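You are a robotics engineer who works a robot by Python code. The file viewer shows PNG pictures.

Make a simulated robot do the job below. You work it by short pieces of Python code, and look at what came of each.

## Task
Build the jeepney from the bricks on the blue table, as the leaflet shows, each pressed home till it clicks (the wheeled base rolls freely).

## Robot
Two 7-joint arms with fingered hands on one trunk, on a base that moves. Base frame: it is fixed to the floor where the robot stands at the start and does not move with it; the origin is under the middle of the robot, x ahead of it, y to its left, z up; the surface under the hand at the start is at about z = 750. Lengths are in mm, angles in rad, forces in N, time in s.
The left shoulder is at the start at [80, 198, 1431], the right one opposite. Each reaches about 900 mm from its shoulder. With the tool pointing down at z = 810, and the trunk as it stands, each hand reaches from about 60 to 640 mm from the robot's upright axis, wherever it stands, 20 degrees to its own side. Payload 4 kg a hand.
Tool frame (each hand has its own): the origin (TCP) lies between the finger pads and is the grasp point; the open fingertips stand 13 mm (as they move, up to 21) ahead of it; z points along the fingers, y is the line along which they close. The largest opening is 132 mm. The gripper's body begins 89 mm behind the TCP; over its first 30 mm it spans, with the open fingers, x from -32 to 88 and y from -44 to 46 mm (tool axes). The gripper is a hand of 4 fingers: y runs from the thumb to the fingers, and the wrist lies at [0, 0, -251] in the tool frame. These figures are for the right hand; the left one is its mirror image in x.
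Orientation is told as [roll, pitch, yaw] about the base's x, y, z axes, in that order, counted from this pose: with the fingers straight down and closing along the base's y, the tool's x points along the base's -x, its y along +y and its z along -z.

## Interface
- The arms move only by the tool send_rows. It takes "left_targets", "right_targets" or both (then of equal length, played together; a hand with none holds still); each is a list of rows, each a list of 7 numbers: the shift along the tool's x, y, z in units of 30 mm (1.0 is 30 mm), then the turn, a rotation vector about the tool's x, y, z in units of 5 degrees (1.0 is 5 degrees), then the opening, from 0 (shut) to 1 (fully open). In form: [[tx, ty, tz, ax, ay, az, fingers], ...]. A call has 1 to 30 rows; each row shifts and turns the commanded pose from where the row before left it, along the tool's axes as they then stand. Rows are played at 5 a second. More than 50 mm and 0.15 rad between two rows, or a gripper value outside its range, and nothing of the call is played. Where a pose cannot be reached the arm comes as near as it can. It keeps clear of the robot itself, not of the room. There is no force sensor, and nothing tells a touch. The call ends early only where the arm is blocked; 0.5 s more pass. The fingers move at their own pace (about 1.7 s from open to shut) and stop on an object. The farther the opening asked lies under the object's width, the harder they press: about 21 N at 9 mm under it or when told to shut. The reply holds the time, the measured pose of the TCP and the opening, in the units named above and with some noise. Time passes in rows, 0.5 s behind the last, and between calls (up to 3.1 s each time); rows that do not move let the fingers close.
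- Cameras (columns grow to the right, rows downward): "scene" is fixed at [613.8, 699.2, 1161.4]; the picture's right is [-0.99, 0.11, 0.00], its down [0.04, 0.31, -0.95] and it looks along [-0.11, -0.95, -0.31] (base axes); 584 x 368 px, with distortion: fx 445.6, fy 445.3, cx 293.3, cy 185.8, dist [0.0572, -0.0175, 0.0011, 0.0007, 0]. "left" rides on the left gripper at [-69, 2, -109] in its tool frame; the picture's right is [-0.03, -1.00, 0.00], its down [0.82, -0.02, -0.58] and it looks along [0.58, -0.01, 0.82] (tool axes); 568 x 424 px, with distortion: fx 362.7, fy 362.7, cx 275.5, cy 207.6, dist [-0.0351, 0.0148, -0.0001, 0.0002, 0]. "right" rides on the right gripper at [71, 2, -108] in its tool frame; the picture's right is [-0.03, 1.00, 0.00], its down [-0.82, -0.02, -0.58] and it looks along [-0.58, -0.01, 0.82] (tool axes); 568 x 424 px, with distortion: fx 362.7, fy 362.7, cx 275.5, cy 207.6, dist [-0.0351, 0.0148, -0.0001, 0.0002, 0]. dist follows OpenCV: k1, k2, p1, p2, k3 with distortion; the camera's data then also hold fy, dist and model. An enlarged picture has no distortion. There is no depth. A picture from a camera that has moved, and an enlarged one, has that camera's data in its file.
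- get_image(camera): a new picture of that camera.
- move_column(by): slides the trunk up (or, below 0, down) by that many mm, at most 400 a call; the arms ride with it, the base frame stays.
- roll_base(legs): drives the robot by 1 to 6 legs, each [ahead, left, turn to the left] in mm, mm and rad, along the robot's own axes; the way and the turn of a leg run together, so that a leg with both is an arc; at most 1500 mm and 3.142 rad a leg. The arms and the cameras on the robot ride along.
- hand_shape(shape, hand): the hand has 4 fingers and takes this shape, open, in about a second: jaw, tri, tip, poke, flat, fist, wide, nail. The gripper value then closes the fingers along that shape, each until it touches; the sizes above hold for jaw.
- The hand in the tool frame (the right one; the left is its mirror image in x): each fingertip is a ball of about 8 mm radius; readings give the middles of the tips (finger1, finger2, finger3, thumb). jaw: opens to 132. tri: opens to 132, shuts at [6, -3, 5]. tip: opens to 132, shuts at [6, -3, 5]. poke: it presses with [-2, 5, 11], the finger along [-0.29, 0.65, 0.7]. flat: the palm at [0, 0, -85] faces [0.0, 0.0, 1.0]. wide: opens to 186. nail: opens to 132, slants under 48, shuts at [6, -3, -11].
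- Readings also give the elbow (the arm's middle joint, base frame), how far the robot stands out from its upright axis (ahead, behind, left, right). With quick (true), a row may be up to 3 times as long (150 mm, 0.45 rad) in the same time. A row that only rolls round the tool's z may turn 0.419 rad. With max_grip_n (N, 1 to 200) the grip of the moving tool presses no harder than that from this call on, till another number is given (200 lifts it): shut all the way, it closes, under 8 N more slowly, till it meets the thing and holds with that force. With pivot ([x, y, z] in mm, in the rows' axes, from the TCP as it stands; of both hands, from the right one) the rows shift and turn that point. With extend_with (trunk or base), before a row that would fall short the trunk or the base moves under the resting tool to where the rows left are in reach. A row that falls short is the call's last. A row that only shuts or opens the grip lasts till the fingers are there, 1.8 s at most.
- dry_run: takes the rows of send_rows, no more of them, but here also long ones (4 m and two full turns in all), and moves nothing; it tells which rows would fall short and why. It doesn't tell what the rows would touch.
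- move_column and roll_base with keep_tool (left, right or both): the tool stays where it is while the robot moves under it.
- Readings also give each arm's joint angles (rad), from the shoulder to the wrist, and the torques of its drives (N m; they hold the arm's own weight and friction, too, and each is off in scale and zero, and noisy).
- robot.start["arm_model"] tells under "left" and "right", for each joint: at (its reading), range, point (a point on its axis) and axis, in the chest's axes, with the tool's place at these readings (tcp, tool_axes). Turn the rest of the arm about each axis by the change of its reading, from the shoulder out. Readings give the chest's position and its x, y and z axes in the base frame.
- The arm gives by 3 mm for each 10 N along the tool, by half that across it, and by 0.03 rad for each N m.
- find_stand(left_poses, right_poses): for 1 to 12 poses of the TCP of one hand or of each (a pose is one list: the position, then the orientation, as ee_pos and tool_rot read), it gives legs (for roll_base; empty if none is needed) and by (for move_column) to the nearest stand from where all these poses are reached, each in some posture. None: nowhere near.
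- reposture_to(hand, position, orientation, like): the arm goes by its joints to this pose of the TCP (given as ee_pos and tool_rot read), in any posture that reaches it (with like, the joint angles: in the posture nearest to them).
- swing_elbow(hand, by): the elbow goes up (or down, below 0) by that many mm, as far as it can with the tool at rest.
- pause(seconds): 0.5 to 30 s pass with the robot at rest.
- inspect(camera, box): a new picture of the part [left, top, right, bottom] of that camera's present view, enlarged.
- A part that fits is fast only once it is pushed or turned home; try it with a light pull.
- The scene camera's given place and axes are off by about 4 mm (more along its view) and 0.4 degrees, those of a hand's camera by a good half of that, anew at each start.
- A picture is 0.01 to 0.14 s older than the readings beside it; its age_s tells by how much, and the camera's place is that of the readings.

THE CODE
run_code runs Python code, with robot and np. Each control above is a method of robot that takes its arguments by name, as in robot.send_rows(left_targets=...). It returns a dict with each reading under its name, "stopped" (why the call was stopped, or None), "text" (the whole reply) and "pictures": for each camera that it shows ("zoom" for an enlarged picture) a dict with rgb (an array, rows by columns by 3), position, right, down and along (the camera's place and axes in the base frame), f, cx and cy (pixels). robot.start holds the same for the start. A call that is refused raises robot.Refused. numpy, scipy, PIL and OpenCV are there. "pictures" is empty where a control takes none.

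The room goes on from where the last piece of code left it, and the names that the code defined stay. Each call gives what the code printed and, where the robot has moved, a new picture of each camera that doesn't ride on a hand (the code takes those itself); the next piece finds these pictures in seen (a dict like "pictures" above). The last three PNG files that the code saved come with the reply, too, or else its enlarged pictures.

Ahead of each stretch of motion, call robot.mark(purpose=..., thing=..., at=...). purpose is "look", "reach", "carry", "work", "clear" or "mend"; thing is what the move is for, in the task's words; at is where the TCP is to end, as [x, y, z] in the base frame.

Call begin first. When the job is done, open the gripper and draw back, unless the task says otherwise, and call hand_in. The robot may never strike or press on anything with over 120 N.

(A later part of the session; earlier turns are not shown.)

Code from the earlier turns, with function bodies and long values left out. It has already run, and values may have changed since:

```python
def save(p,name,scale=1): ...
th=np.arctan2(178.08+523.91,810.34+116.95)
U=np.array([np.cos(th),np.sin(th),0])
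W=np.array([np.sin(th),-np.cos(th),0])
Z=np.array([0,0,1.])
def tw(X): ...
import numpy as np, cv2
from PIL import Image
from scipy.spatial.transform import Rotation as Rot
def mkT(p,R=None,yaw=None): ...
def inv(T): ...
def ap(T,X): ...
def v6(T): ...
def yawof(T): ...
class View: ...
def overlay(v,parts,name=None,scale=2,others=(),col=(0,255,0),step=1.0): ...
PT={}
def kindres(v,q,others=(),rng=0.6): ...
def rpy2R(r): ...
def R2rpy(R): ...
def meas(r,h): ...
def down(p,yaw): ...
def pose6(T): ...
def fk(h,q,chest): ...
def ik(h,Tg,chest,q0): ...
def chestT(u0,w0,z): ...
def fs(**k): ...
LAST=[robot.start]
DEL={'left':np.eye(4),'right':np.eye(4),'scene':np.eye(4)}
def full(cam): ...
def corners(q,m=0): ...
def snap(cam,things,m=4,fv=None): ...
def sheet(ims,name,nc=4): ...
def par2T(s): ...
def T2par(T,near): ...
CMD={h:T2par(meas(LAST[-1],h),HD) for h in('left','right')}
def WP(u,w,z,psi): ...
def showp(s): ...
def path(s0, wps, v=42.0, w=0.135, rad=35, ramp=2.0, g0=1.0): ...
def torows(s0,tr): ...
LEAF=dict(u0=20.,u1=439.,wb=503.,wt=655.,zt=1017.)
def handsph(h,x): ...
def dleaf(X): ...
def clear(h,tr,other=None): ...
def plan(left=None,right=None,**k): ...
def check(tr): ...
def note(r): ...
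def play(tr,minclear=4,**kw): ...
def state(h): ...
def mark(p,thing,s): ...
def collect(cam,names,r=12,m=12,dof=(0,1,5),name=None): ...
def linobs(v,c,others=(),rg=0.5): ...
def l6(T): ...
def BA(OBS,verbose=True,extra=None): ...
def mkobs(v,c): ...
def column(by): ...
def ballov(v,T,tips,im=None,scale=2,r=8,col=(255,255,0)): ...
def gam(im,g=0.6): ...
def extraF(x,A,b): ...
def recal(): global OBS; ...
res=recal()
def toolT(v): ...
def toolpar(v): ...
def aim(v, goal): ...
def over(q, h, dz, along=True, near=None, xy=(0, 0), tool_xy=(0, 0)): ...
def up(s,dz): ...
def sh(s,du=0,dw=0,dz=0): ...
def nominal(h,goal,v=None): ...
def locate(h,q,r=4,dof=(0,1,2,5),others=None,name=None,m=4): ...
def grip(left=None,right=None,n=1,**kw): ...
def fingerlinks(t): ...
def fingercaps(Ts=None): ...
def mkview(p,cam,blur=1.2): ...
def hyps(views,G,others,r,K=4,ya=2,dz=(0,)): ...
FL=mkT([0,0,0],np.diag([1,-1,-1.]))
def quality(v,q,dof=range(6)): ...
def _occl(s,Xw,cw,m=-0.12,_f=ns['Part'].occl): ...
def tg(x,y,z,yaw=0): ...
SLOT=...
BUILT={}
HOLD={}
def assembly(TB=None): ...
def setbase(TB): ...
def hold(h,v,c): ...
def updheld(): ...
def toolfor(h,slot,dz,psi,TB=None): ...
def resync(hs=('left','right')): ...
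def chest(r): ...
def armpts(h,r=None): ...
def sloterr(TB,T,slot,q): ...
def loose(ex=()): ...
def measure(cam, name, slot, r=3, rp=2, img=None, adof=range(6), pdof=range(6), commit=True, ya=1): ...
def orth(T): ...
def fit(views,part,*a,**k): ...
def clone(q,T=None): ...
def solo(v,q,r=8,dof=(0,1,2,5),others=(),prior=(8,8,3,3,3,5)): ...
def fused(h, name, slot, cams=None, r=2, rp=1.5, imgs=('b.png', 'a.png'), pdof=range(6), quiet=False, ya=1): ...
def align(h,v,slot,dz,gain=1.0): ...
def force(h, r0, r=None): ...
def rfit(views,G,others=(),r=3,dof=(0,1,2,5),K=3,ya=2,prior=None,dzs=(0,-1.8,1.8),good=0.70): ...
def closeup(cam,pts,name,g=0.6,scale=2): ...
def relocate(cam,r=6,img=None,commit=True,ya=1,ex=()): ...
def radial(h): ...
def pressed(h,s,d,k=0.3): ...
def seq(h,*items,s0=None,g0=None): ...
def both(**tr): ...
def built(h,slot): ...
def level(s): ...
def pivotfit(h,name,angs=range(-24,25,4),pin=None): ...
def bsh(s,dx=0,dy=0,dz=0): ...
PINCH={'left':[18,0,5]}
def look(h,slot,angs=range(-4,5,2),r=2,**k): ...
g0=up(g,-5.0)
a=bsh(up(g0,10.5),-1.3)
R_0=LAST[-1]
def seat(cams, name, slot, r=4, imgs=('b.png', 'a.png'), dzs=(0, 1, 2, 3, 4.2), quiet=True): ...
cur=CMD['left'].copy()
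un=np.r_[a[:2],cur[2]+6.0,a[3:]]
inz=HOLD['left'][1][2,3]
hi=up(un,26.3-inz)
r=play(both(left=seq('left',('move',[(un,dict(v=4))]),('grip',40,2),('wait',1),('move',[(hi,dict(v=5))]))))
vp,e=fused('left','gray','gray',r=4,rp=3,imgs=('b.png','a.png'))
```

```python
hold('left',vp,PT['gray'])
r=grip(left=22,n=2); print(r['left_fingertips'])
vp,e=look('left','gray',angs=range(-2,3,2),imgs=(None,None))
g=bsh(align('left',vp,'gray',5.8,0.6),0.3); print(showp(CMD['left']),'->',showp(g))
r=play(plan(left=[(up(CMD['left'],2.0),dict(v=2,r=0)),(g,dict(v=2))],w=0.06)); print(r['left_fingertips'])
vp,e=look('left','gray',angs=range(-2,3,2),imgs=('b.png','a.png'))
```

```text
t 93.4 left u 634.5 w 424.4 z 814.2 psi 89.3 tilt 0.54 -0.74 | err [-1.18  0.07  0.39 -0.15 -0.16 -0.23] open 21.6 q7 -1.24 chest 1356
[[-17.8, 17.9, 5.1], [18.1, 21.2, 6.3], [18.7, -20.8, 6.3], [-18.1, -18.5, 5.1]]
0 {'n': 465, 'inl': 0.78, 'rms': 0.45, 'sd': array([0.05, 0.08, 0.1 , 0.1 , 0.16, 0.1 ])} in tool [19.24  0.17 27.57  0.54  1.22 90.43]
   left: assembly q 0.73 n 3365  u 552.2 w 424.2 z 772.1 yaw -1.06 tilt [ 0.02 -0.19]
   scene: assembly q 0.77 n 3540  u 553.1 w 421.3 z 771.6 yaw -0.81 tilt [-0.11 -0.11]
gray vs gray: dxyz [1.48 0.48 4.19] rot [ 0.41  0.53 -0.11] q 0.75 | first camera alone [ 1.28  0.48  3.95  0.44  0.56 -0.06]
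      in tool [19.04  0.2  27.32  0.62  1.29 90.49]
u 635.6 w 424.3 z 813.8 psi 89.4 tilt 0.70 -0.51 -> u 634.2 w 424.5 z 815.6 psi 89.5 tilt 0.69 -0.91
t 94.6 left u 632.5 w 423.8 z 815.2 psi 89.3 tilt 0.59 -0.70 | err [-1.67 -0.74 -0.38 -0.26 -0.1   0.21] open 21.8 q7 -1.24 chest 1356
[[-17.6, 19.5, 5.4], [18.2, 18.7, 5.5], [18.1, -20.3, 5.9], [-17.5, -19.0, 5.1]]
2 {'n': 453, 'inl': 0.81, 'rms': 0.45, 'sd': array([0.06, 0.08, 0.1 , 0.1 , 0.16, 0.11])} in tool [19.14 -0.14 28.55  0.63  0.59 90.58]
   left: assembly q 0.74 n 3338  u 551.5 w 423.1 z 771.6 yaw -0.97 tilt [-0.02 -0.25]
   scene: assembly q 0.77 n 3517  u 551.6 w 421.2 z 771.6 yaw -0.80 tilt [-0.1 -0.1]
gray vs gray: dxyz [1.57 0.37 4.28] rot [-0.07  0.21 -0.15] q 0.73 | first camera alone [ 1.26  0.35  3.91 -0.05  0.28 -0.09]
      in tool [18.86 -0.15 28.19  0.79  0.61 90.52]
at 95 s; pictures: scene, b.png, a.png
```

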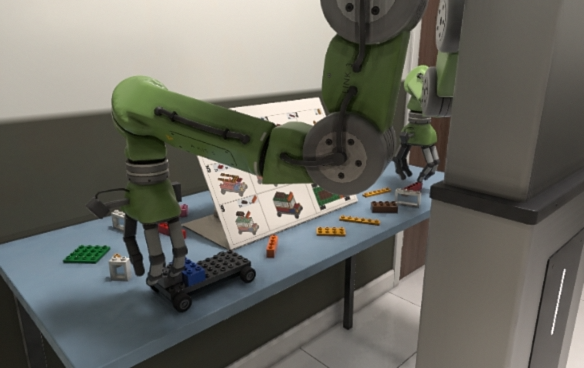

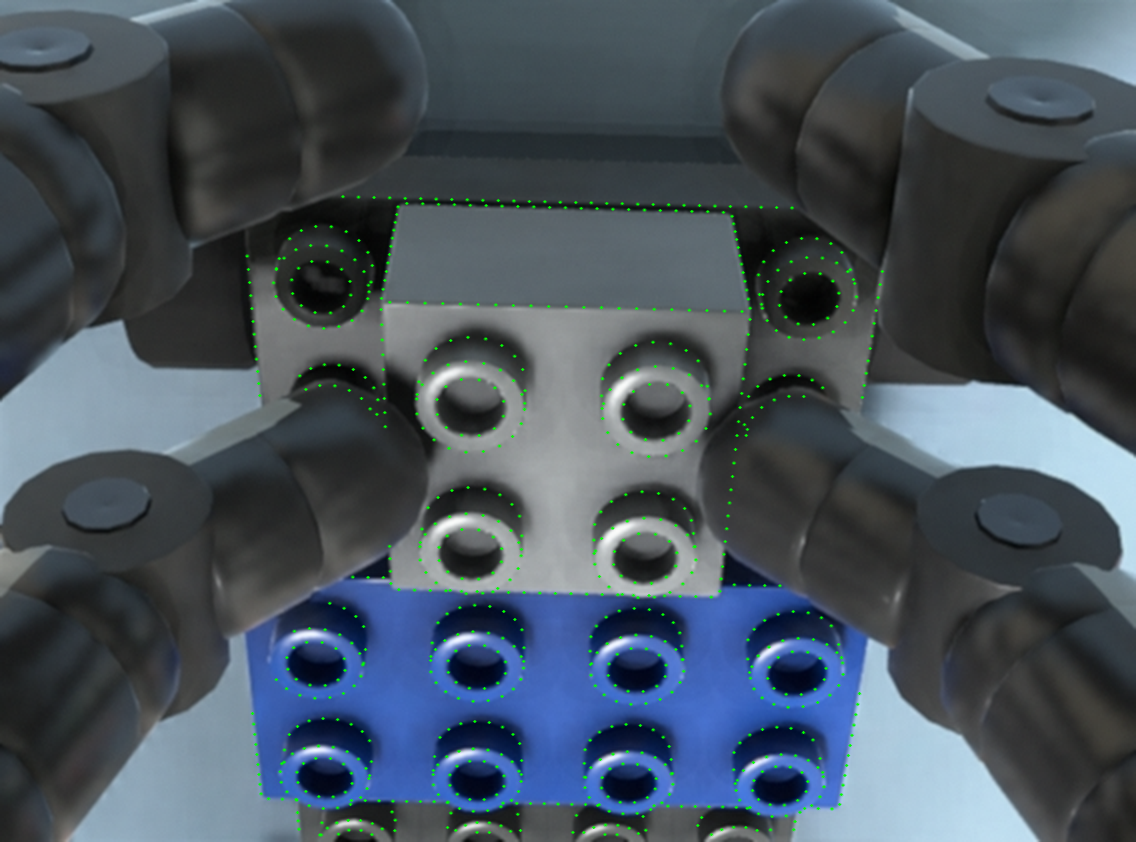

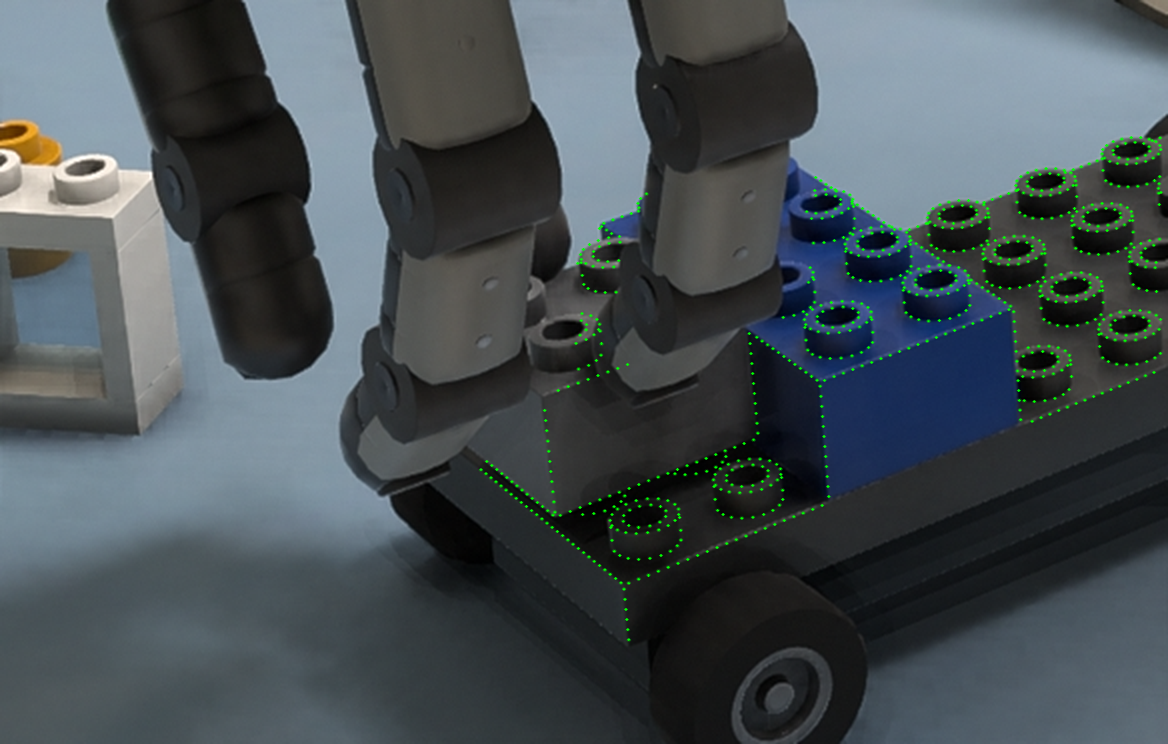

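```python
inT=HOLD['left'][1]; lo=bsh(CMD['left'],-(inT[0,3]-18.0),0,22.6-inT[2,3]); print(showp(lo))
r=play(both(left=seq('left',('grip',38,2),('move',[(lo,dict(v=4))]),('grip',22,2)))); print(r['left_fingertips'])
HOLD['left']=('gray',mkT([18.0-inT[0,3],0,22.6-inT[2,3]])@inT)
vp,e=look('left','gray',angs=range(0,1),imgs=(None,None))
g=bsh(align('left',vp,'gray',6.2,0.6),0.3); print(showp(CMD['left']),'->',showp(g))
r=play(plan(left=[(up(CMD['left'],2.4),dict(v=2,r=0)),(g,dict(v=2))],w=0.06)); print(r['left_fingertips'])
vp,e=look('left','gray',angs=range(-2,3,2),imgs=('b.png','a.png'))
```

```text
u 633.4 w 424.5 z 810.0 psi 89.5 tilt 0.69 -0.91
t 98.0 left u 633.0 w 423.9 z 810.4 psi 89.3 tilt 0.54 -0.74 | err [-0.31 -0.59  0.41 -0.26 -0.15  0.18] open 20.8 q7 -1.22 chest 1356
[[-18.5, 18.1, 5.2], [17.9, 22.3, 5.1], [17.3, -22.0, 5.5], [-18.2, -17.7, 5.2]]
0 {'n': 465, 'inl': 0.81, 'rms': 0.45, 'sd': array([0.05, 0.07, 0.09, 0.1 , 0.15, 0.1 ])} in tool [18.53  0.16 22.99  0.6   0.73 90.4 ]
   left: assembly q 0.74 n 3416  u 552.7 w 423.5 z 770.3 yaw -0.93 tilt [ 0.01 -0.32]
   scene: assembly q 0.76 n 3458  u 551.6 w 421.3 z 771.5 yaw -0.82 tilt [-0.1 -0.1]
gray vs gray: dxyz [1.53 0.56 4.25] rot [ 0.01  0.28 -0.09] q 0.77 | first camera alone [ 1.55  0.58  4.27  0.1   0.17 -0.04]
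      in tool [18.5   0.16 22.96  0.82  0.77 90.46]
u 633.4 w 424.5 z 810.0 psi 89.5 tilt 0.69 -0.91 -> u 632.0 w 425.0 z 812.0 psi 89.6 tilt 0.79 -1.05
t 99.3 left u 633.0 w 424.9 z 812.3 psi 89.8 tilt 0.71 -1.04 | err [ 1.05 -0.1   0.28  0.16 -0.08  0.01] open 21.4 q7 -1.20 chest 1356
[[-18.1, 19.3, 6.4], [18.0, 21.5, 5.5], [17.3, -22.0, 5.5], [-18.7, -19.4, 5.4]]
-2 {'n': 465, 'inl': 0.81, 'rms': 0.42, 'sd': array([0.05, 0.07, 0.08, 0.09, 0.14, 0.09])} in tool [18.46 -0.2  23.05  0.81  0.43 90.39]
   left: assembly q 0.41 n 3494  u 554.4 w 423.7 z 772.0 yaw -0.99 tilt [-0.1  -0.33]
   scene: assembly q 0.75 n 3561  u 551.6 w 421.1 z 771.7 yaw -0.80 tilt [-0.12 -0.12]
gray vs gray: dxyz [-4.25 -0.75  5.4 ] rot [-0.5  -0.11  0.5 ] q 0.66 | first camera alone [-4.03 -0.69  5.71 -0.35 -0.22  0.46]
      in tool [18.57 -0.25 23.23  1.05  0.39 90.33]
at 99 s; pictures: scene, b.png, a.png
```

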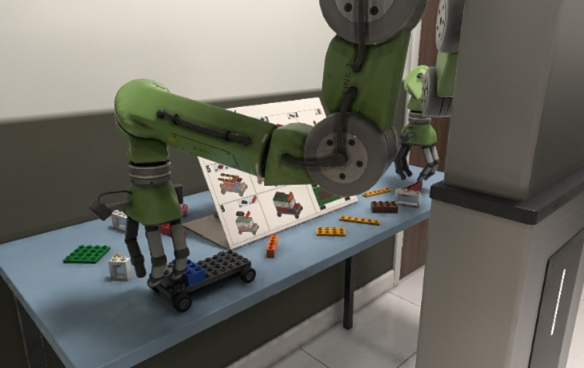

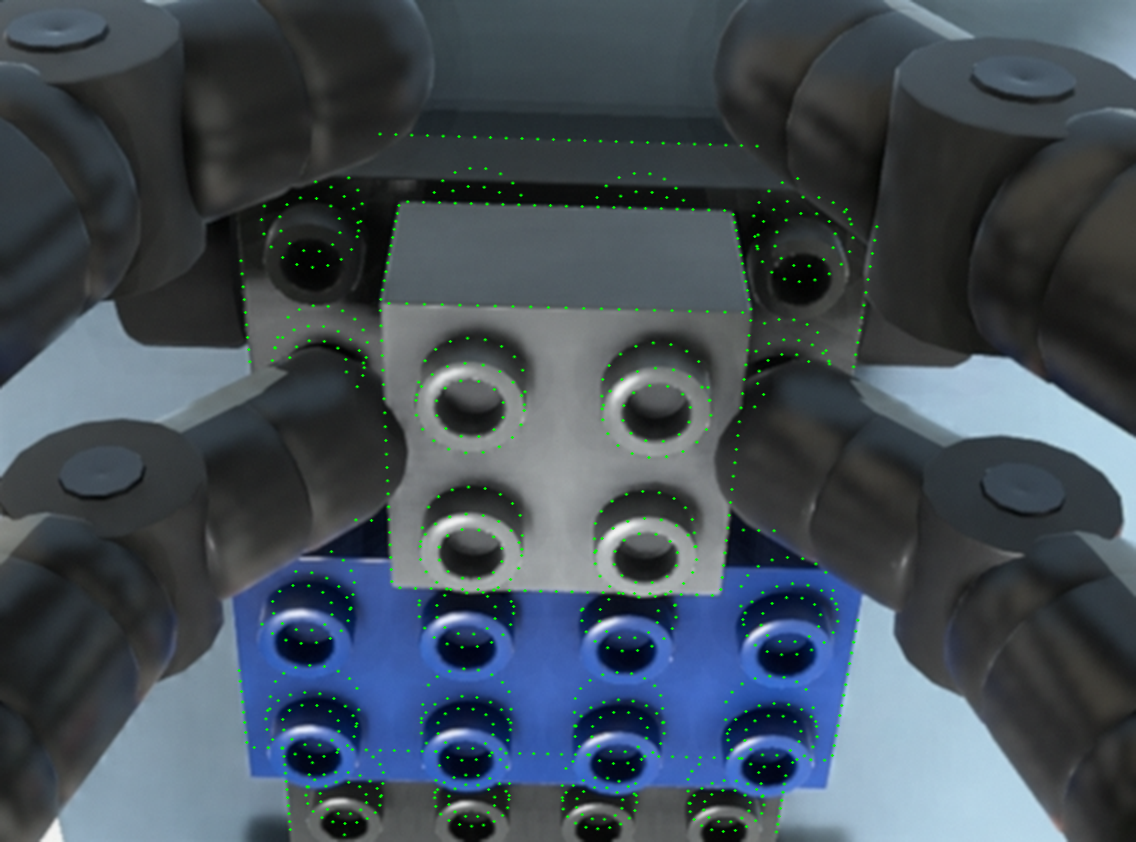

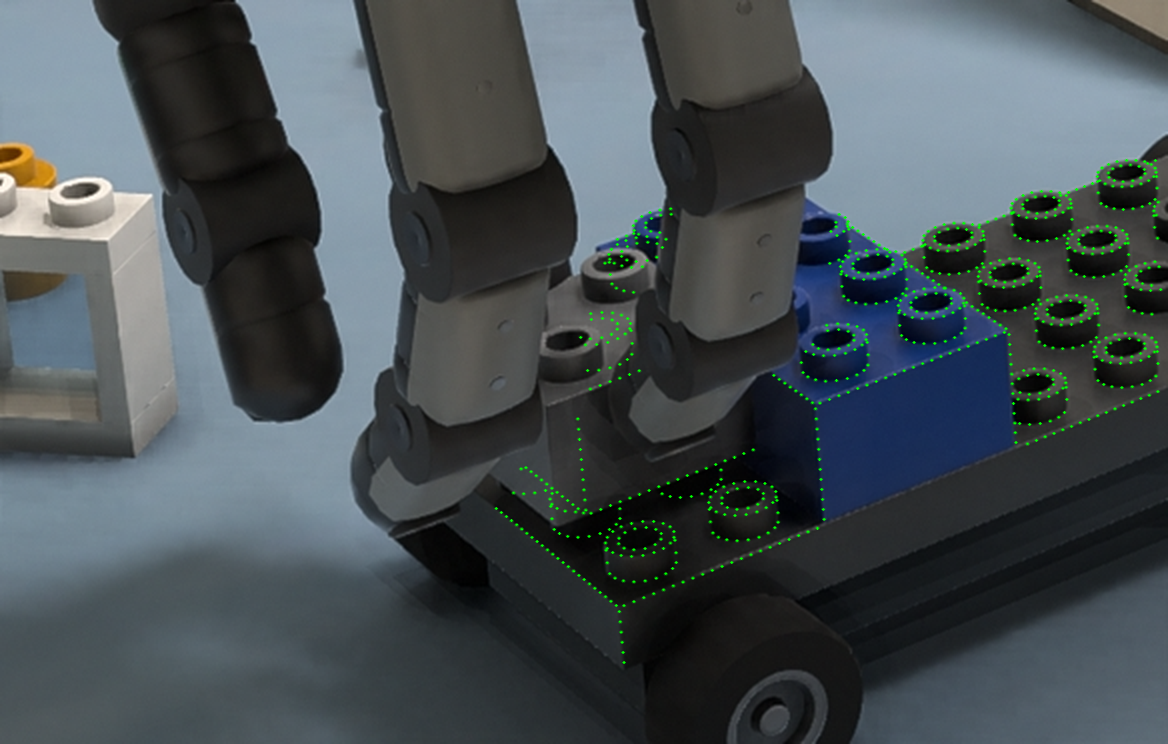

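```python
_rfit0=rfit
def rfit(views,G,others=(),r=3,**k):
    if G[0].name=='base': r=max(r,4.5)
    b=_rfit0(views,G,others,r,**k)
    if (b is None or b[1]['inl']<0.6) and r<7:
        b2=_rfit0(views,G,others,7.5,**k)
        if b is None or (b2 is not None and b2[1]['inl']>b[1]['inl']): b=b2
    return b
def solo(v,q,r=8,dof=(0,1,2,5),others=(),prior=(8,8,3,3,3,5)):
    H,s=rfit([v],[q],others,r,dof=dof,prior=prior); return H[0],s
vp,e=look('left','gray',angs=range(0,1),r=6,imgs=('b.png',None))
```

```text
0 {'n': 465, 'inl': 0.8, 'rms': 0.43, 'sd': array([0.05, 0.07, 0.09, 0.1 , 0.14, 0.09])} in tool [18.46 -0.2  23.06  0.75  0.44 90.43]
   left: assembly q 0.74 n 3450  u 549.7 w 423.6 z 772.1 yaw -1.01 tilt [-0.06 -0.22]
   scene: assembly q 0.76 n 3521  u 551.4 w 421.3 z 771.5 yaw -0.82 tilt [-0.13 -0.11]
gray vs gray: dxyz [ 0.32 -0.77  5.32] rot [-0.61 -0.16  0.52] q 0.77 | first camera alone [ 0.56 -0.69  5.66 -0.4  -0.33  0.48]
      in tool [18.59 -0.27 23.26  1.15  0.37 90.32]
at 99 s; pictures: b.png
```

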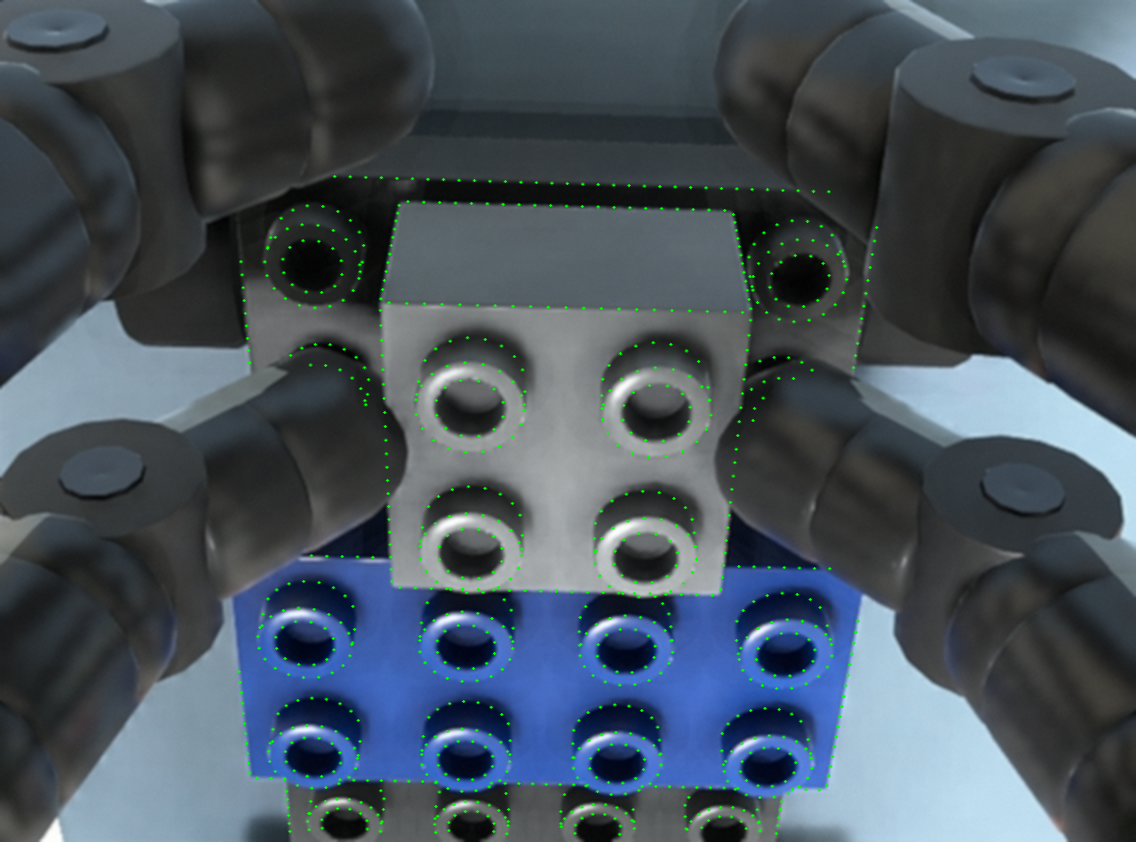

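```python
R_0=LAST[-1]
g=align('left',vp,'gray',5.0,0.6); g0=up(g,-5.0)
mark('work','grey 2x2 brick (press home)',g0)
r=play(plan(left=[(g,dict(v=1,r=0)),(up(g0,1.5),dict(v=1.5))])); print('F',force('left',R_0),r['left_fingertips'])
vp,e=look('left','gray',angs=range(0,1),imgs=(None,None))
if e[2]<3.8 and np.hypot(e[0],e[1])<0.6:
    r=play(plan(left=[(pressed('left',up(g0,3.4),14,0.12),dict(v=3.5))])); print('F',force('left',R_0),r['left_fingertips'])
    vp,e=seat(['left','scene'],'gray','gray')
```

```text
t 100.8 left u 631.9 w 423.7 z 808.9 psi 89.4 tilt 0.91 -0.75 | err [ 0.2  -0.95  0.75  0.29 -0.11  0.01] open 22.0 q7 -1.21 chest 1356
F [-0.24  1.    0.82] [[-18.1, 19.3, 6.4], [17.3, 21.4, 6.0], [18.2, -21.7, 5.5], [-18.7, -19.4, 5.4]]
0 {'n': 463, 'inl': 0.82, 'rms': 0.41, 'sd': array([0.04, 0.07, 0.08, 0.09, 0.13, 0.09])} in tool [18.44 -0.08 22.13  0.38  0.69 90.25]
   left: assembly q 0.74 n 3402  u 551.0 w 423.6 z 771.7 yaw -0.87 tilt [ 0.02 -0.24]
   scene: assembly q 0.76 n 3485  u 551.2 w 421.4 z 771.5 yaw -0.71 tilt [-0.13 -0.08]
gray vs gray: dxyz [ 0.29 -0.04  3.59] rot [ 0.35 -0.    0.06] q 0.77 | first camera alone [ 0.55  0.02  3.92  0.5  -0.19 -0.03]
      in tool [18.53 -0.11 22.29  0.59  0.68 90.16]
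t 102.5 left u 631.1 w 423.5 z 803.4 psi 89.4 tilt 0.36 -0.59 | err [ 0.07  0.34  7.35  0.29 -0.66  0.17] open 22.1 q7 -1.19 chest 1356
F [ 0.46  2.1  13.31] [[-18.1, 19.3, 6.4], [17.3, 21.4, 6.0], [18.2, -21.3, 4.6], [-18.7, -19.4, 5.4]]
   left: assembly q 0.73 n 3242  u 549.3 w 423.8 z 771.9 yaw -0.77 tilt [ 0.02 -0.18]
   scene: assembly q 0.76 n 3253  u 549.4 w 422.1 z 771.0 yaw -0.78 tilt [-0.15 -0.05]
gray in gray: dxyz [ 0.25 -0.06  0.08] rot [-0.26 -0.26  0.16] q 0.78 corner gaps [-0.06  0.08  0.09  0.23]
      in tool [18.48 -0.1  20.27  0.3   0.11 90.07]
at 103 s; pictures: scene, b.png, a.png
```

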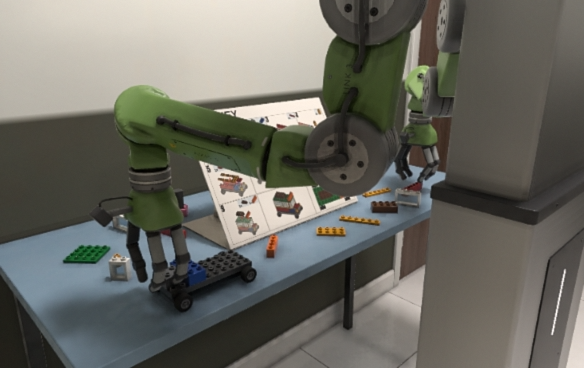

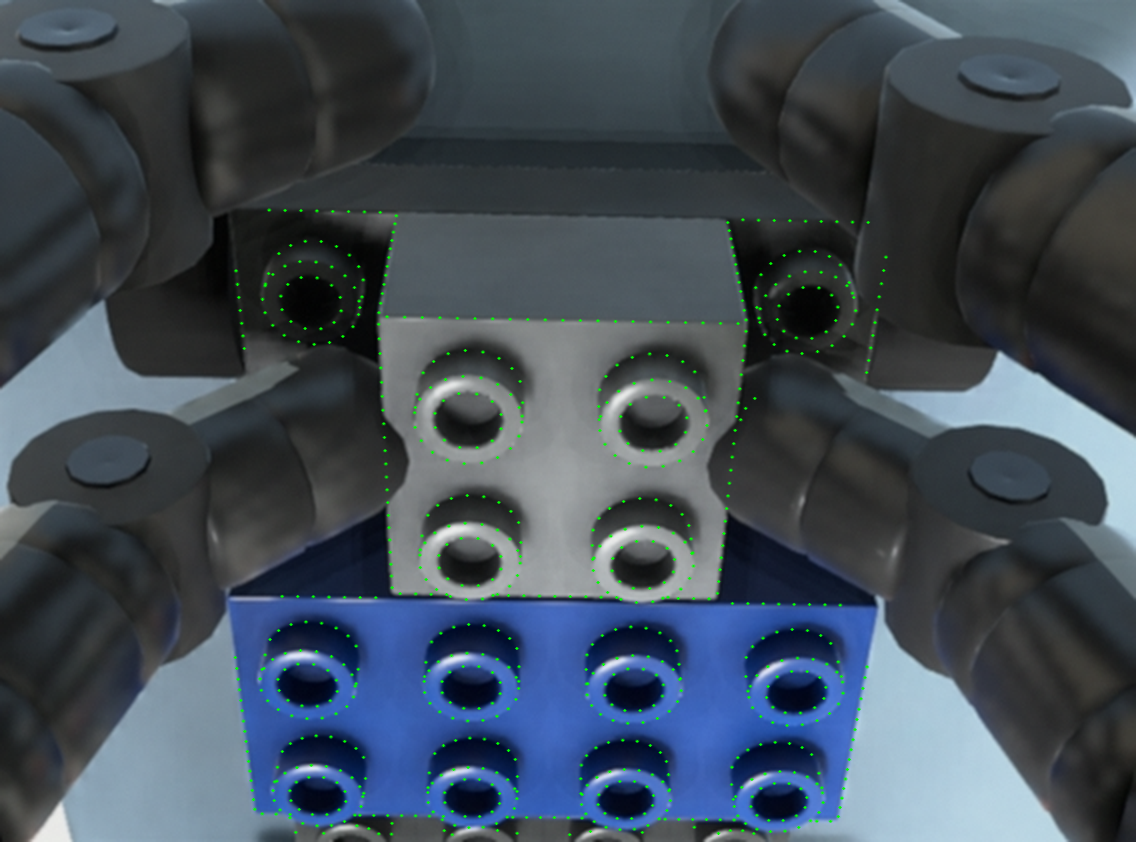

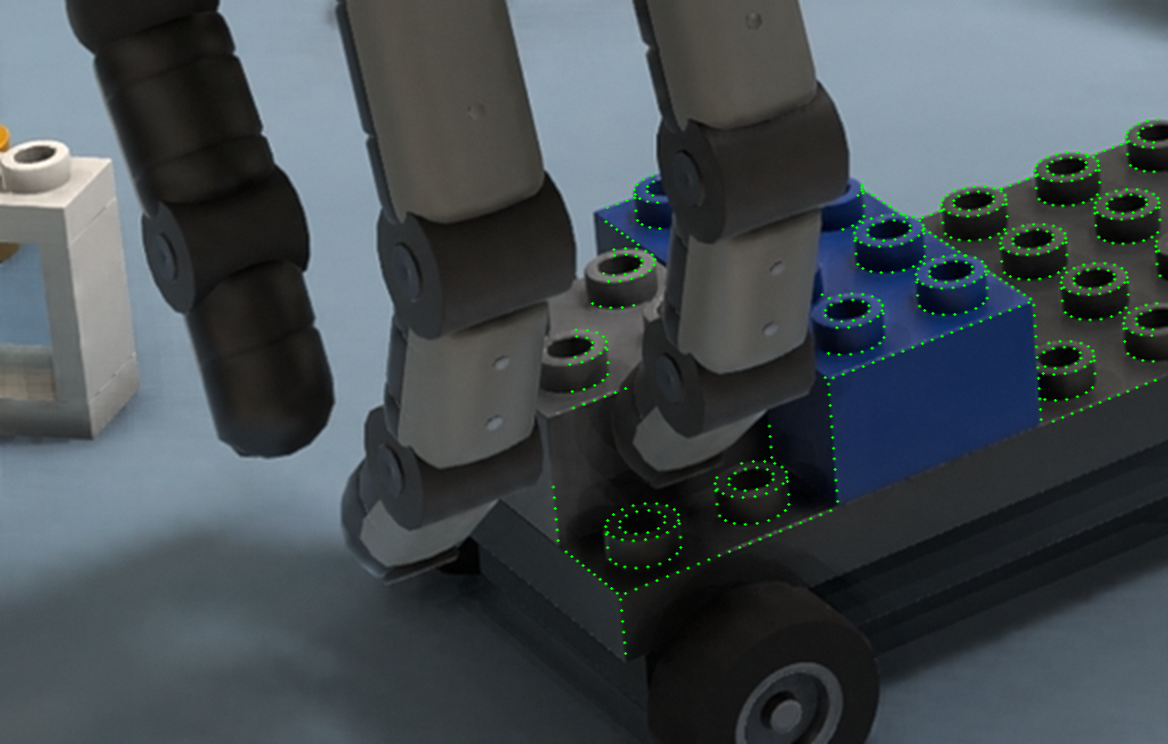

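```python
built('left','gray'); aL=up(g0,3.4)
v0=View(robot.start['pictures']['scene']); v0.T=v0.T@DEL['scene']
def crop(img,x,y,s=14,k=16):
    im=Image.fromarray(img[y-s:y+s,x-s:x+s]).resize((2*s*k,2*s*k),Image.BICUBIC); return np.array(im)
sheet([crop(v0.rgb,181,113),crop(v0.rgb,229,251),crop(v0.rgb,357,203),crop(v0.rgb,180,222)],'a.png',2)
T=meas(LAST[-1],'left'); v=snap('scene',[ap(T,[[0,0,-330],[0,0,-80],[120,0,-250],[-120,0,-250]])])
im=np.array(Image.fromarray(v.rgb).resize((v.w*2,v.h*2),Image.LANCZOS))
for z_,r_ in((-140,42),(-175,42),(-215,42),(-251,42),(-290,42)): im=ballov(v,T,[[0,0,z_]],im,r=r_)
Image.fromarray(im).save('b.png')
```

```text
at 103 s; pictures: a.png, b.png
```

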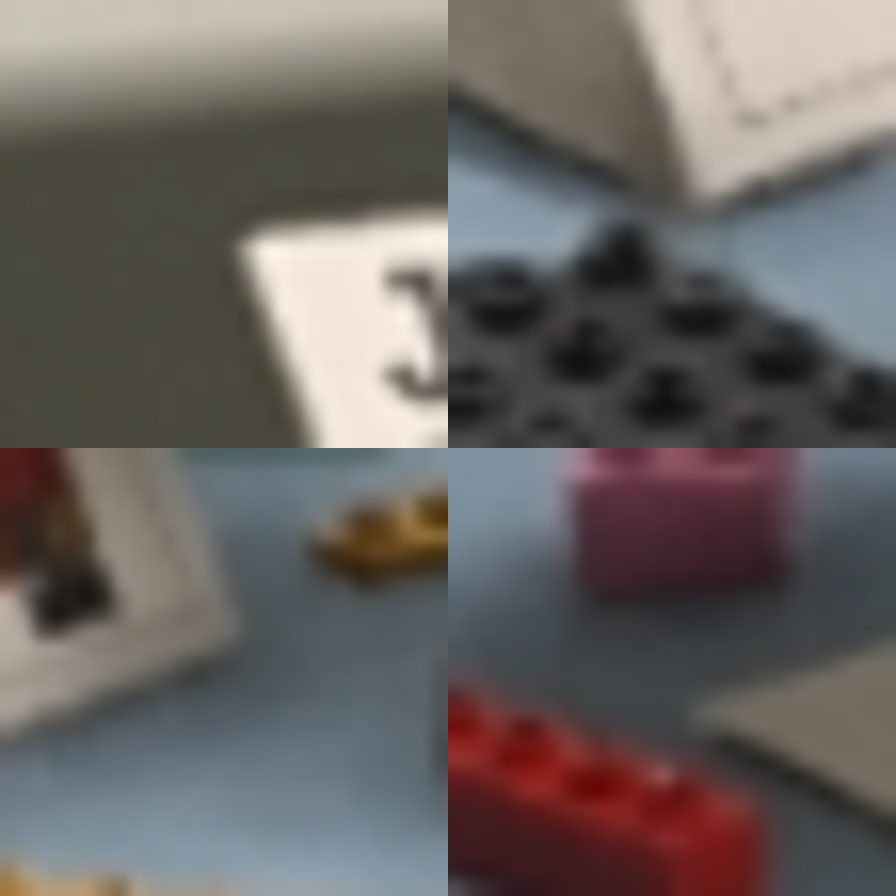

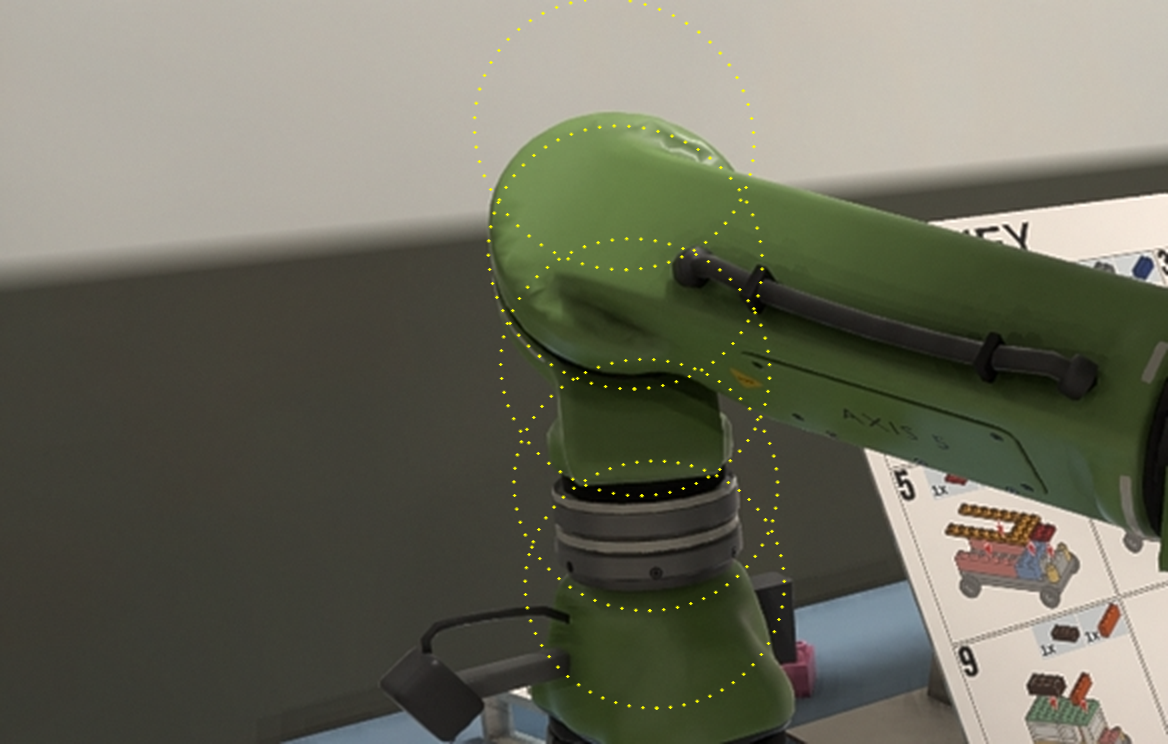

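```python
bl=tw(v0.hit(230.4,249.2,751.5)); br=tw(v0.hit(357.8,200.4,751.5)); rl=tw(v0.hit(180.9,224,750.5)); print(bl,br,rl)
o,d=v0.ray(181.4,113.5); o=tw(o); d=tw(d); ul=bl[0]+(rl[0]-bl[0])*0.7; tl=o+d*(ul-o[0])/d[0]; print(tl)
LEAF.update(u0=br[0],u1=max(ul,bl[0]),wb=bl[1]-1,wt=tl[1],zt=tl[2]); print(LEAF)
def handsph(h,x):
    T=par2T(x[:6]); m=1 if h=='right' else -1; y=x[6]*66+8; S=[]
    for sx in(18,-18):
        for sy in(1,-1):
            t,d,mm,b=fingerlinks([sx,sy*y,5]); S+=[(t,9),(d,12),((d+mm)/2,11),(mm,13),((mm+b)/2,12),(b,13)]
    S+=[([sx,sy,-105],24) for sx in(14,-14) for sy in(24,-24)]+[([0,0,-135],40),([0,0,-165],33),([0,0,-195],33),([0,0,-225],38),([0,0,-255],44),([m*76,0,-116],20),([m*55,0,-135],14),([-m*38,0,-120],18)]
    return ap(T,[s[0] for s in S]),np.array([s[1] for s in S],float)
def lean(s,du,dw,pivot=(0,0,5)):
    # lean the wrist by du, dw degrees toward +u, +w, about the pivot (tool frame)
    T=par2T(s); d=np.radians(du)*U+np.radians(dw)*W; p=ap(T,pivot); Rm=Rot.from_rotvec(np.cross(Z,d)).as_matrix()
    return T2par(mkT(p-Rm@p,Rm)@T,s[3])
v,c=locate('scene',PT['red1'],r=2,dof=(0,1,5)); PT['red1'].T=c.T
for psi in(189,9):
  for du in(0,3,5):
    s=lean(over(PT['red1'],'left',17.3,near=psi),du,0); print(psi,du,showp(s),clear('left',[np.r_[up(s,z_),30/132] for z_ in(0,30,60,90)]))
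```

```text
[435.35 504.44 751.5 ] [ 10.9  508.77 751.5 ] [438.63 695.26 750.5 ]
[ 437.64  655.69 1014.27]
{'u0': np.float64(10.897030191852517), 'u1': np.float64(437.64490043645924), 'wb': np.float64(503.4439290699239), 'wt': np.float64(655.68660569986), 'zt': np.float64(1014.2689447821422)}
scene red1    u 487.6 w 666.8 z 748.1  yaw(vs u) 98.7 n 81 inl 0.34 rms 0.45 | in tool 
189 0 u 487.6 w 666.8 z 770.4 psi 188.7 tilt 0.00 0.00 (np.float64(6.4), np.float64(534.4))
189 3 u 487.9 w 666.8 z 770.4 psi 188.7 tilt -1.81 2.39 (np.float64(12.8), np.float64(536.8))
189 5 u 488.1 w 666.8 z 770.4 psi 188.7 tilt -3.02 3.99 (np.float64(15.7), np.float64(538.4))
9 0 u 487.6 w 666.8 z 770.4 psi 8.7 tilt 0.00 0.00 (np.float64(6.4), np.float64(534.4))
9 3 u 487.9 w 666.8 z 770.4 psi 8.7 tilt -1.81 2.39 (np.float64(12.8), np.float64(536.8))
9 5 u 488.1 w 666.8 z 770.4 psi 8.7 tilt -3.02 3.99 (np.float64(15.7), np.float64(538.4))
at 103 s; pictures: 489_zoom.png
```

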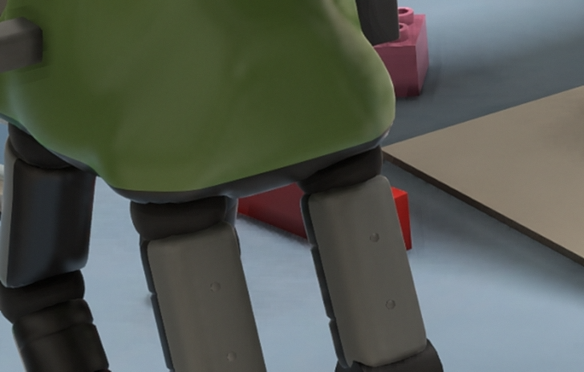

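```python
PT['red1'].T=res['red1'].copy(); PINCH['left']=None
mark('clear','grey 2x2 brick',up(aL,50))
r=play(both(left=seq('left',('move',[(up(aL,-4.5),dict(v=5))]),('grip',42,1)))); print(r['left_fingertips'])
v,c=locate('right',PT['red2'],r=4,name='a.png'); PT['red2'].T=c.T
gR=nominal('right',over(c,'right',17.6),v); print(showp(gR))
gL=lean(over(PT['red1'],'left',17.6+27,near=189),4,0); gL=sh(gL,3); print(showp(gL))
tL=seq('left',('move',[(up(level(aL),50),dict(v=22,r=30)),(sh(gL,45,-25,45),dict(r=30,g=32/132)),(gL,dict(v=16))]))
tR=seq('right',('wait',6),('move',[(up(gR,15),dict(v=10,r=4)),(gR,dict(v=8))]))
tr=both(left=tL,right=tR); check(tr)
mark('reach','red 1x6 bricks',gL)
r=play(tr)
v,c=locate('right',PT['red2'],r=3); PT['red2'].T=c.T
vl,cl=locate('left',PT['red1'],r=4,name='b.png'); save(full('left').p,'l.png',2)
```

```text
t 104.6 left u 631.5 w 423.9 z 804.7 psi 89.3 tilt 0.84 -0.66 | err [-0.21 -0.75 -0.85  0.17 -0.18  0.1 ] open 38.9 q7 -1.20 chest 1356
[[-18.3, 29.0, 5.8], [17.9, 23.4, 3.3], [18.1, -21.9, 2.6], [-18.7, -28.4, 5.4]]
right red2    u -162.7 w 452.8 z 749.4  yaw(vs u) -175.1 n 679 inl 0.76 rms 0.45 | in tool [-0.08  2.83 52.72]
u -165.2 w 455.2 z 769.4 psi -84.9 tilt 0.00 0.00
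u 488.4 w 667.5 z 797.7 psi 189.2 tilt -2.41 3.19
left 20 rows; clearance leaflet/other hand (np.float64(25.0), np.float64(538.1))
right 20 rows; clearance leaflet/other hand (np.float64(130.8), np.float64(538.1))
every row is in reach
left fingertips at the last pose, as now bent (base frame): [[758.0, -246.0, 794.0], [788.0, -266.0, 795.0], [821.0, -232.0, 792.0], [798.0, -204.0, 791.0]]
right fingertips at the last pose, as now bent (base frame): [[170.0, -467.0, 765.0], [144.0, -491.0, 765.0], [112.0, -456.0, 765.0], [138.0, -431.0, 765.0]]
t 109.4 left u 487.1 w 667.4 z 797.4 psi 188.9 tilt -2.37 3.08 | err [-1.28 -0.13 -0.26 -0.26  0.05 -0.11] open 32.6 q7 1.10 chest 1356
t 109.4 right u -165.0 w 453.8 z 770.6 psi -84.8 tilt -0.11 0.21 | err [ 0.12 -1.41  1.15  0.16 -0.11  0.21] open 32.7 q7 -0.35 chest 1356
right red2    u -163.1 w 452.5 z 748.8  yaw(vs u) -175.0 n 673 inl 0.78 rms 0.41 | in tool [ 0.2  -0.55 21.64]
left red1    u 485.7 w 666.7 z 750.6  yaw(vs u) 99.3 n 792 inl 0.81 rms 0.38 | in tool [-1.54 -0.42 47.  ]
at 109 s; pictures: scene, a.png, b.png, l.png
```

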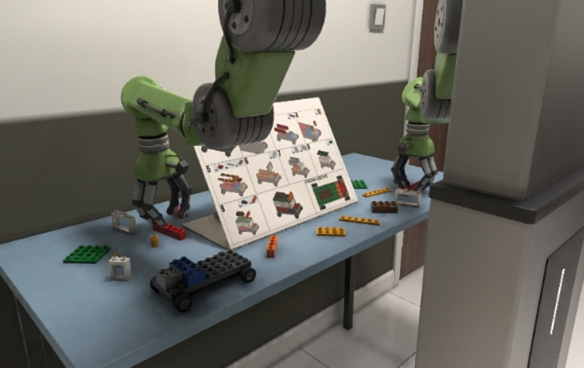

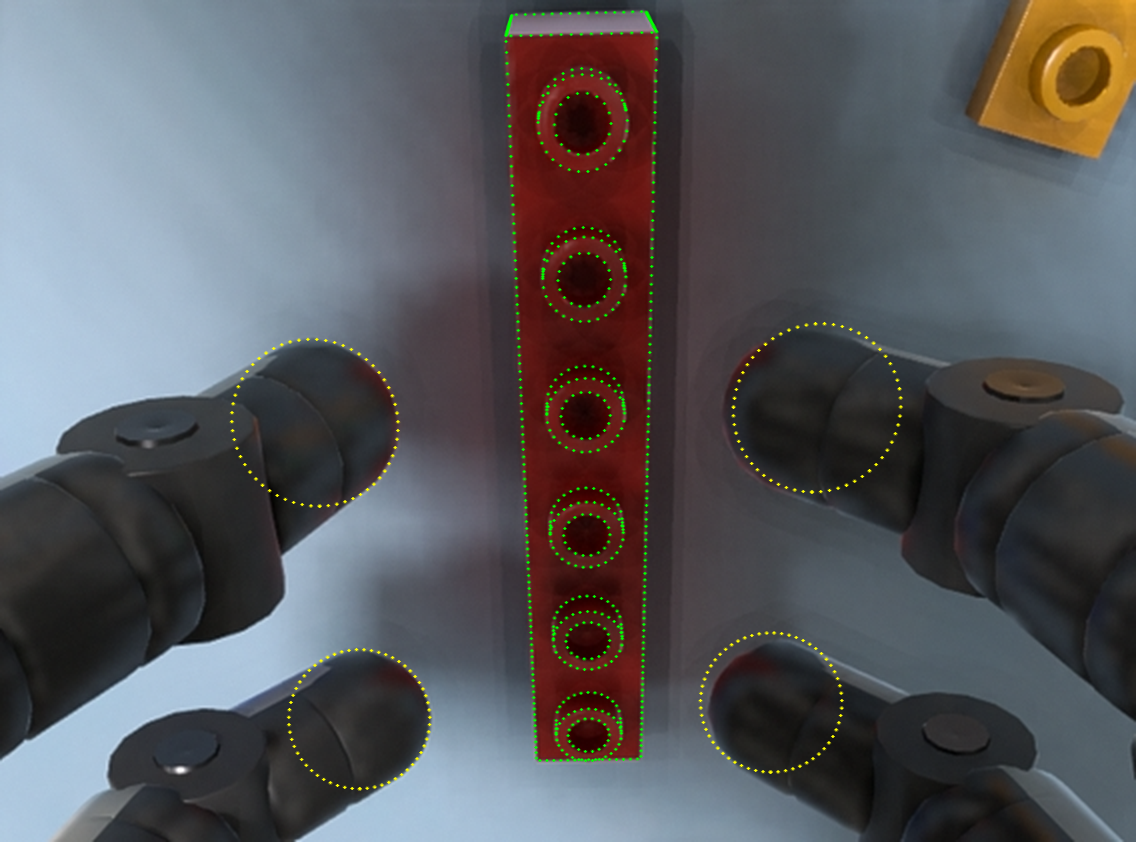

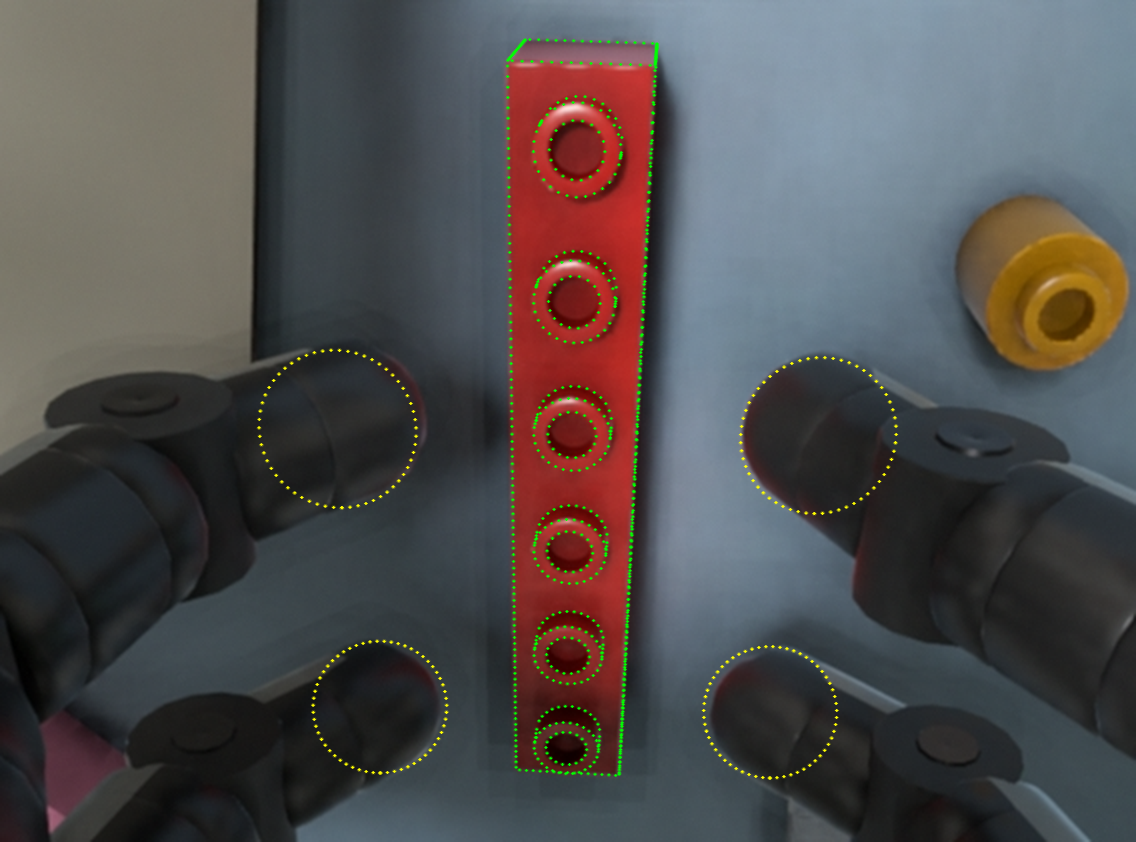

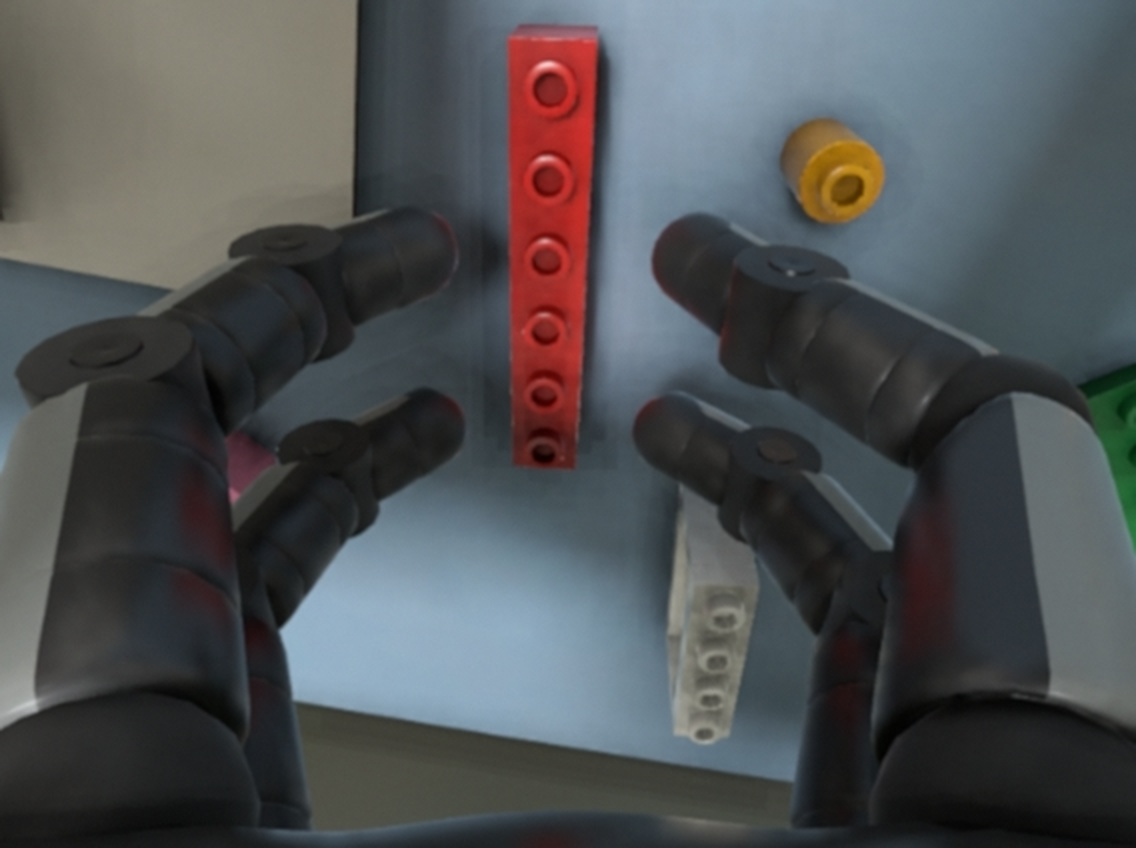

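```python
PT['red1'].T=cl.T
gL=aim(vl,lean(over(cl,'left',17.4),3.3,0)); gR=nominal('right',over(c,'right',17.6),v); print(showp(gL),showp(gR))
tr=both(left=seq('left',('move',[(up(gL,15),dict(v=10,r=4)),(gL,dict(v=8))])),right=seq('right',('move',[gR]))); check(tr); r=play(tr)
vl,cl=locate('left',PT['red1'],r=4); PT['red1'].T=cl.T
r=grip(left=6,right=6,n=2); print(r['left_fingertips'],r['right_fingertips'])
v,c=locate('right',PT['red2'],r=4,dof=range(6),name='a.png'); hold('right',v,c); vl,cl=locate('left',PT['red1'],r=4,dof=range(6),name='b.png'); hold('left',vl,cl)
for h in HOLD: print(h,v6(HOLD[h][1]@FL))
va=relocate('scene',r=4,img='c.png')
```

```text
u 485.6 w 665.9 z 773.2 psi 189.3 tilt -2.03 2.71 u -165.1 w 454.6 z 770.4 psi -85.1 tilt 0.00 0.00
left 5 rows; clearance leaflet/other hand (np.float64(19.3), np.float64(535.9))
right 5 rows; clearance leaflet/other hand (np.float64(131.3), np.float64(535.9))
every row is in reach
left fingertips at the last pose, as now bent (base frame): [[758.0, -243.0, 769.0], [785.0, -267.0, 769.0], [818.0, -233.0, 766.0], [792.0, -208.0, 767.0]]
right fingertips at the last pose, as now bent (base frame): [[170.0, -467.0, 766.0], [143.0, -491.0, 766.0], [111.0, -455.0, 766.0], [138.0, -431.0, 766.0]]
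t 110.8 left u 485.0 w 664.2 z 772.4 psi 189.0 tilt -2.36 2.75 | err [-0.62 -1.76 -0.75 -0.3  -0.33  0.04] open 32.6 q7 1.17 chest 1356
t 110.8 right u -164.6 w 452.5 z 770.6 psi -85.3 tilt 0.01 0.16 | err [ 0.52 -2.1   0.19 -0.13  0.01  0.16] open 32.7 q7 -0.34 chest 1356
left red1    u 484.9 w 665.8 z 749.2  yaw(vs u) 99.3 n 675 inl 0.82 rms 0.37 | in tool [ 0.08 -0.36 22.02]
t 112.1 left u 485.1 w 664.1 z 772.5 psi 189.0 tilt -2.44 2.67 | err [-0.56 -1.84 -0.65 -0.36 -0.41 -0.04] open 14.6 q7 1.17 chest 1356
t 112.1 right u -164.6 w 452.5 z 770.6 psi -85.3 tilt 0.01 0.16 | err [ 0.52 -2.1   0.19 -0.13  0.01  0.16] open 14.1 q7 -0.34 chest 1356
[[-18.5, 12.4, 4.3], [17.1, 12.7, 4.1], [18.4, -13.4, 4.3], [-18.3, -11.7, 3.2]] [[18.7, 13.1, 3.7], [-17.1, 13.0, 4.2], [-17.7, -13.2, 4.0], [18.6, -13.6, 3.8]]
right red2    u -163.0 w 452.7 z 751.1  yaw(vs u) -175.1 n 669 inl 0.74 rms 0.44 | in tool [-0.1   0.3  21.08]
left red1    u 485.1 w 666.0 z 751.3  yaw(vs u) 99.3 n 652 inl 0.76 rms 0.41 | in tool [ 0.26 -0.42 19.99]
right [ -0.1    0.3   21.08  -0.71  -0.27 179.9 ]
left [  0.26  -0.42  19.99   1.19  -2.89 179.87]
   scene: assembly q 0.76 n 2962  u 551.0 w 421.6 z 771.3 yaw -0.77 tilt [ 0.05 -0.08]
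at 112 s; pictures: scene, a.png, b.png, c.png
```

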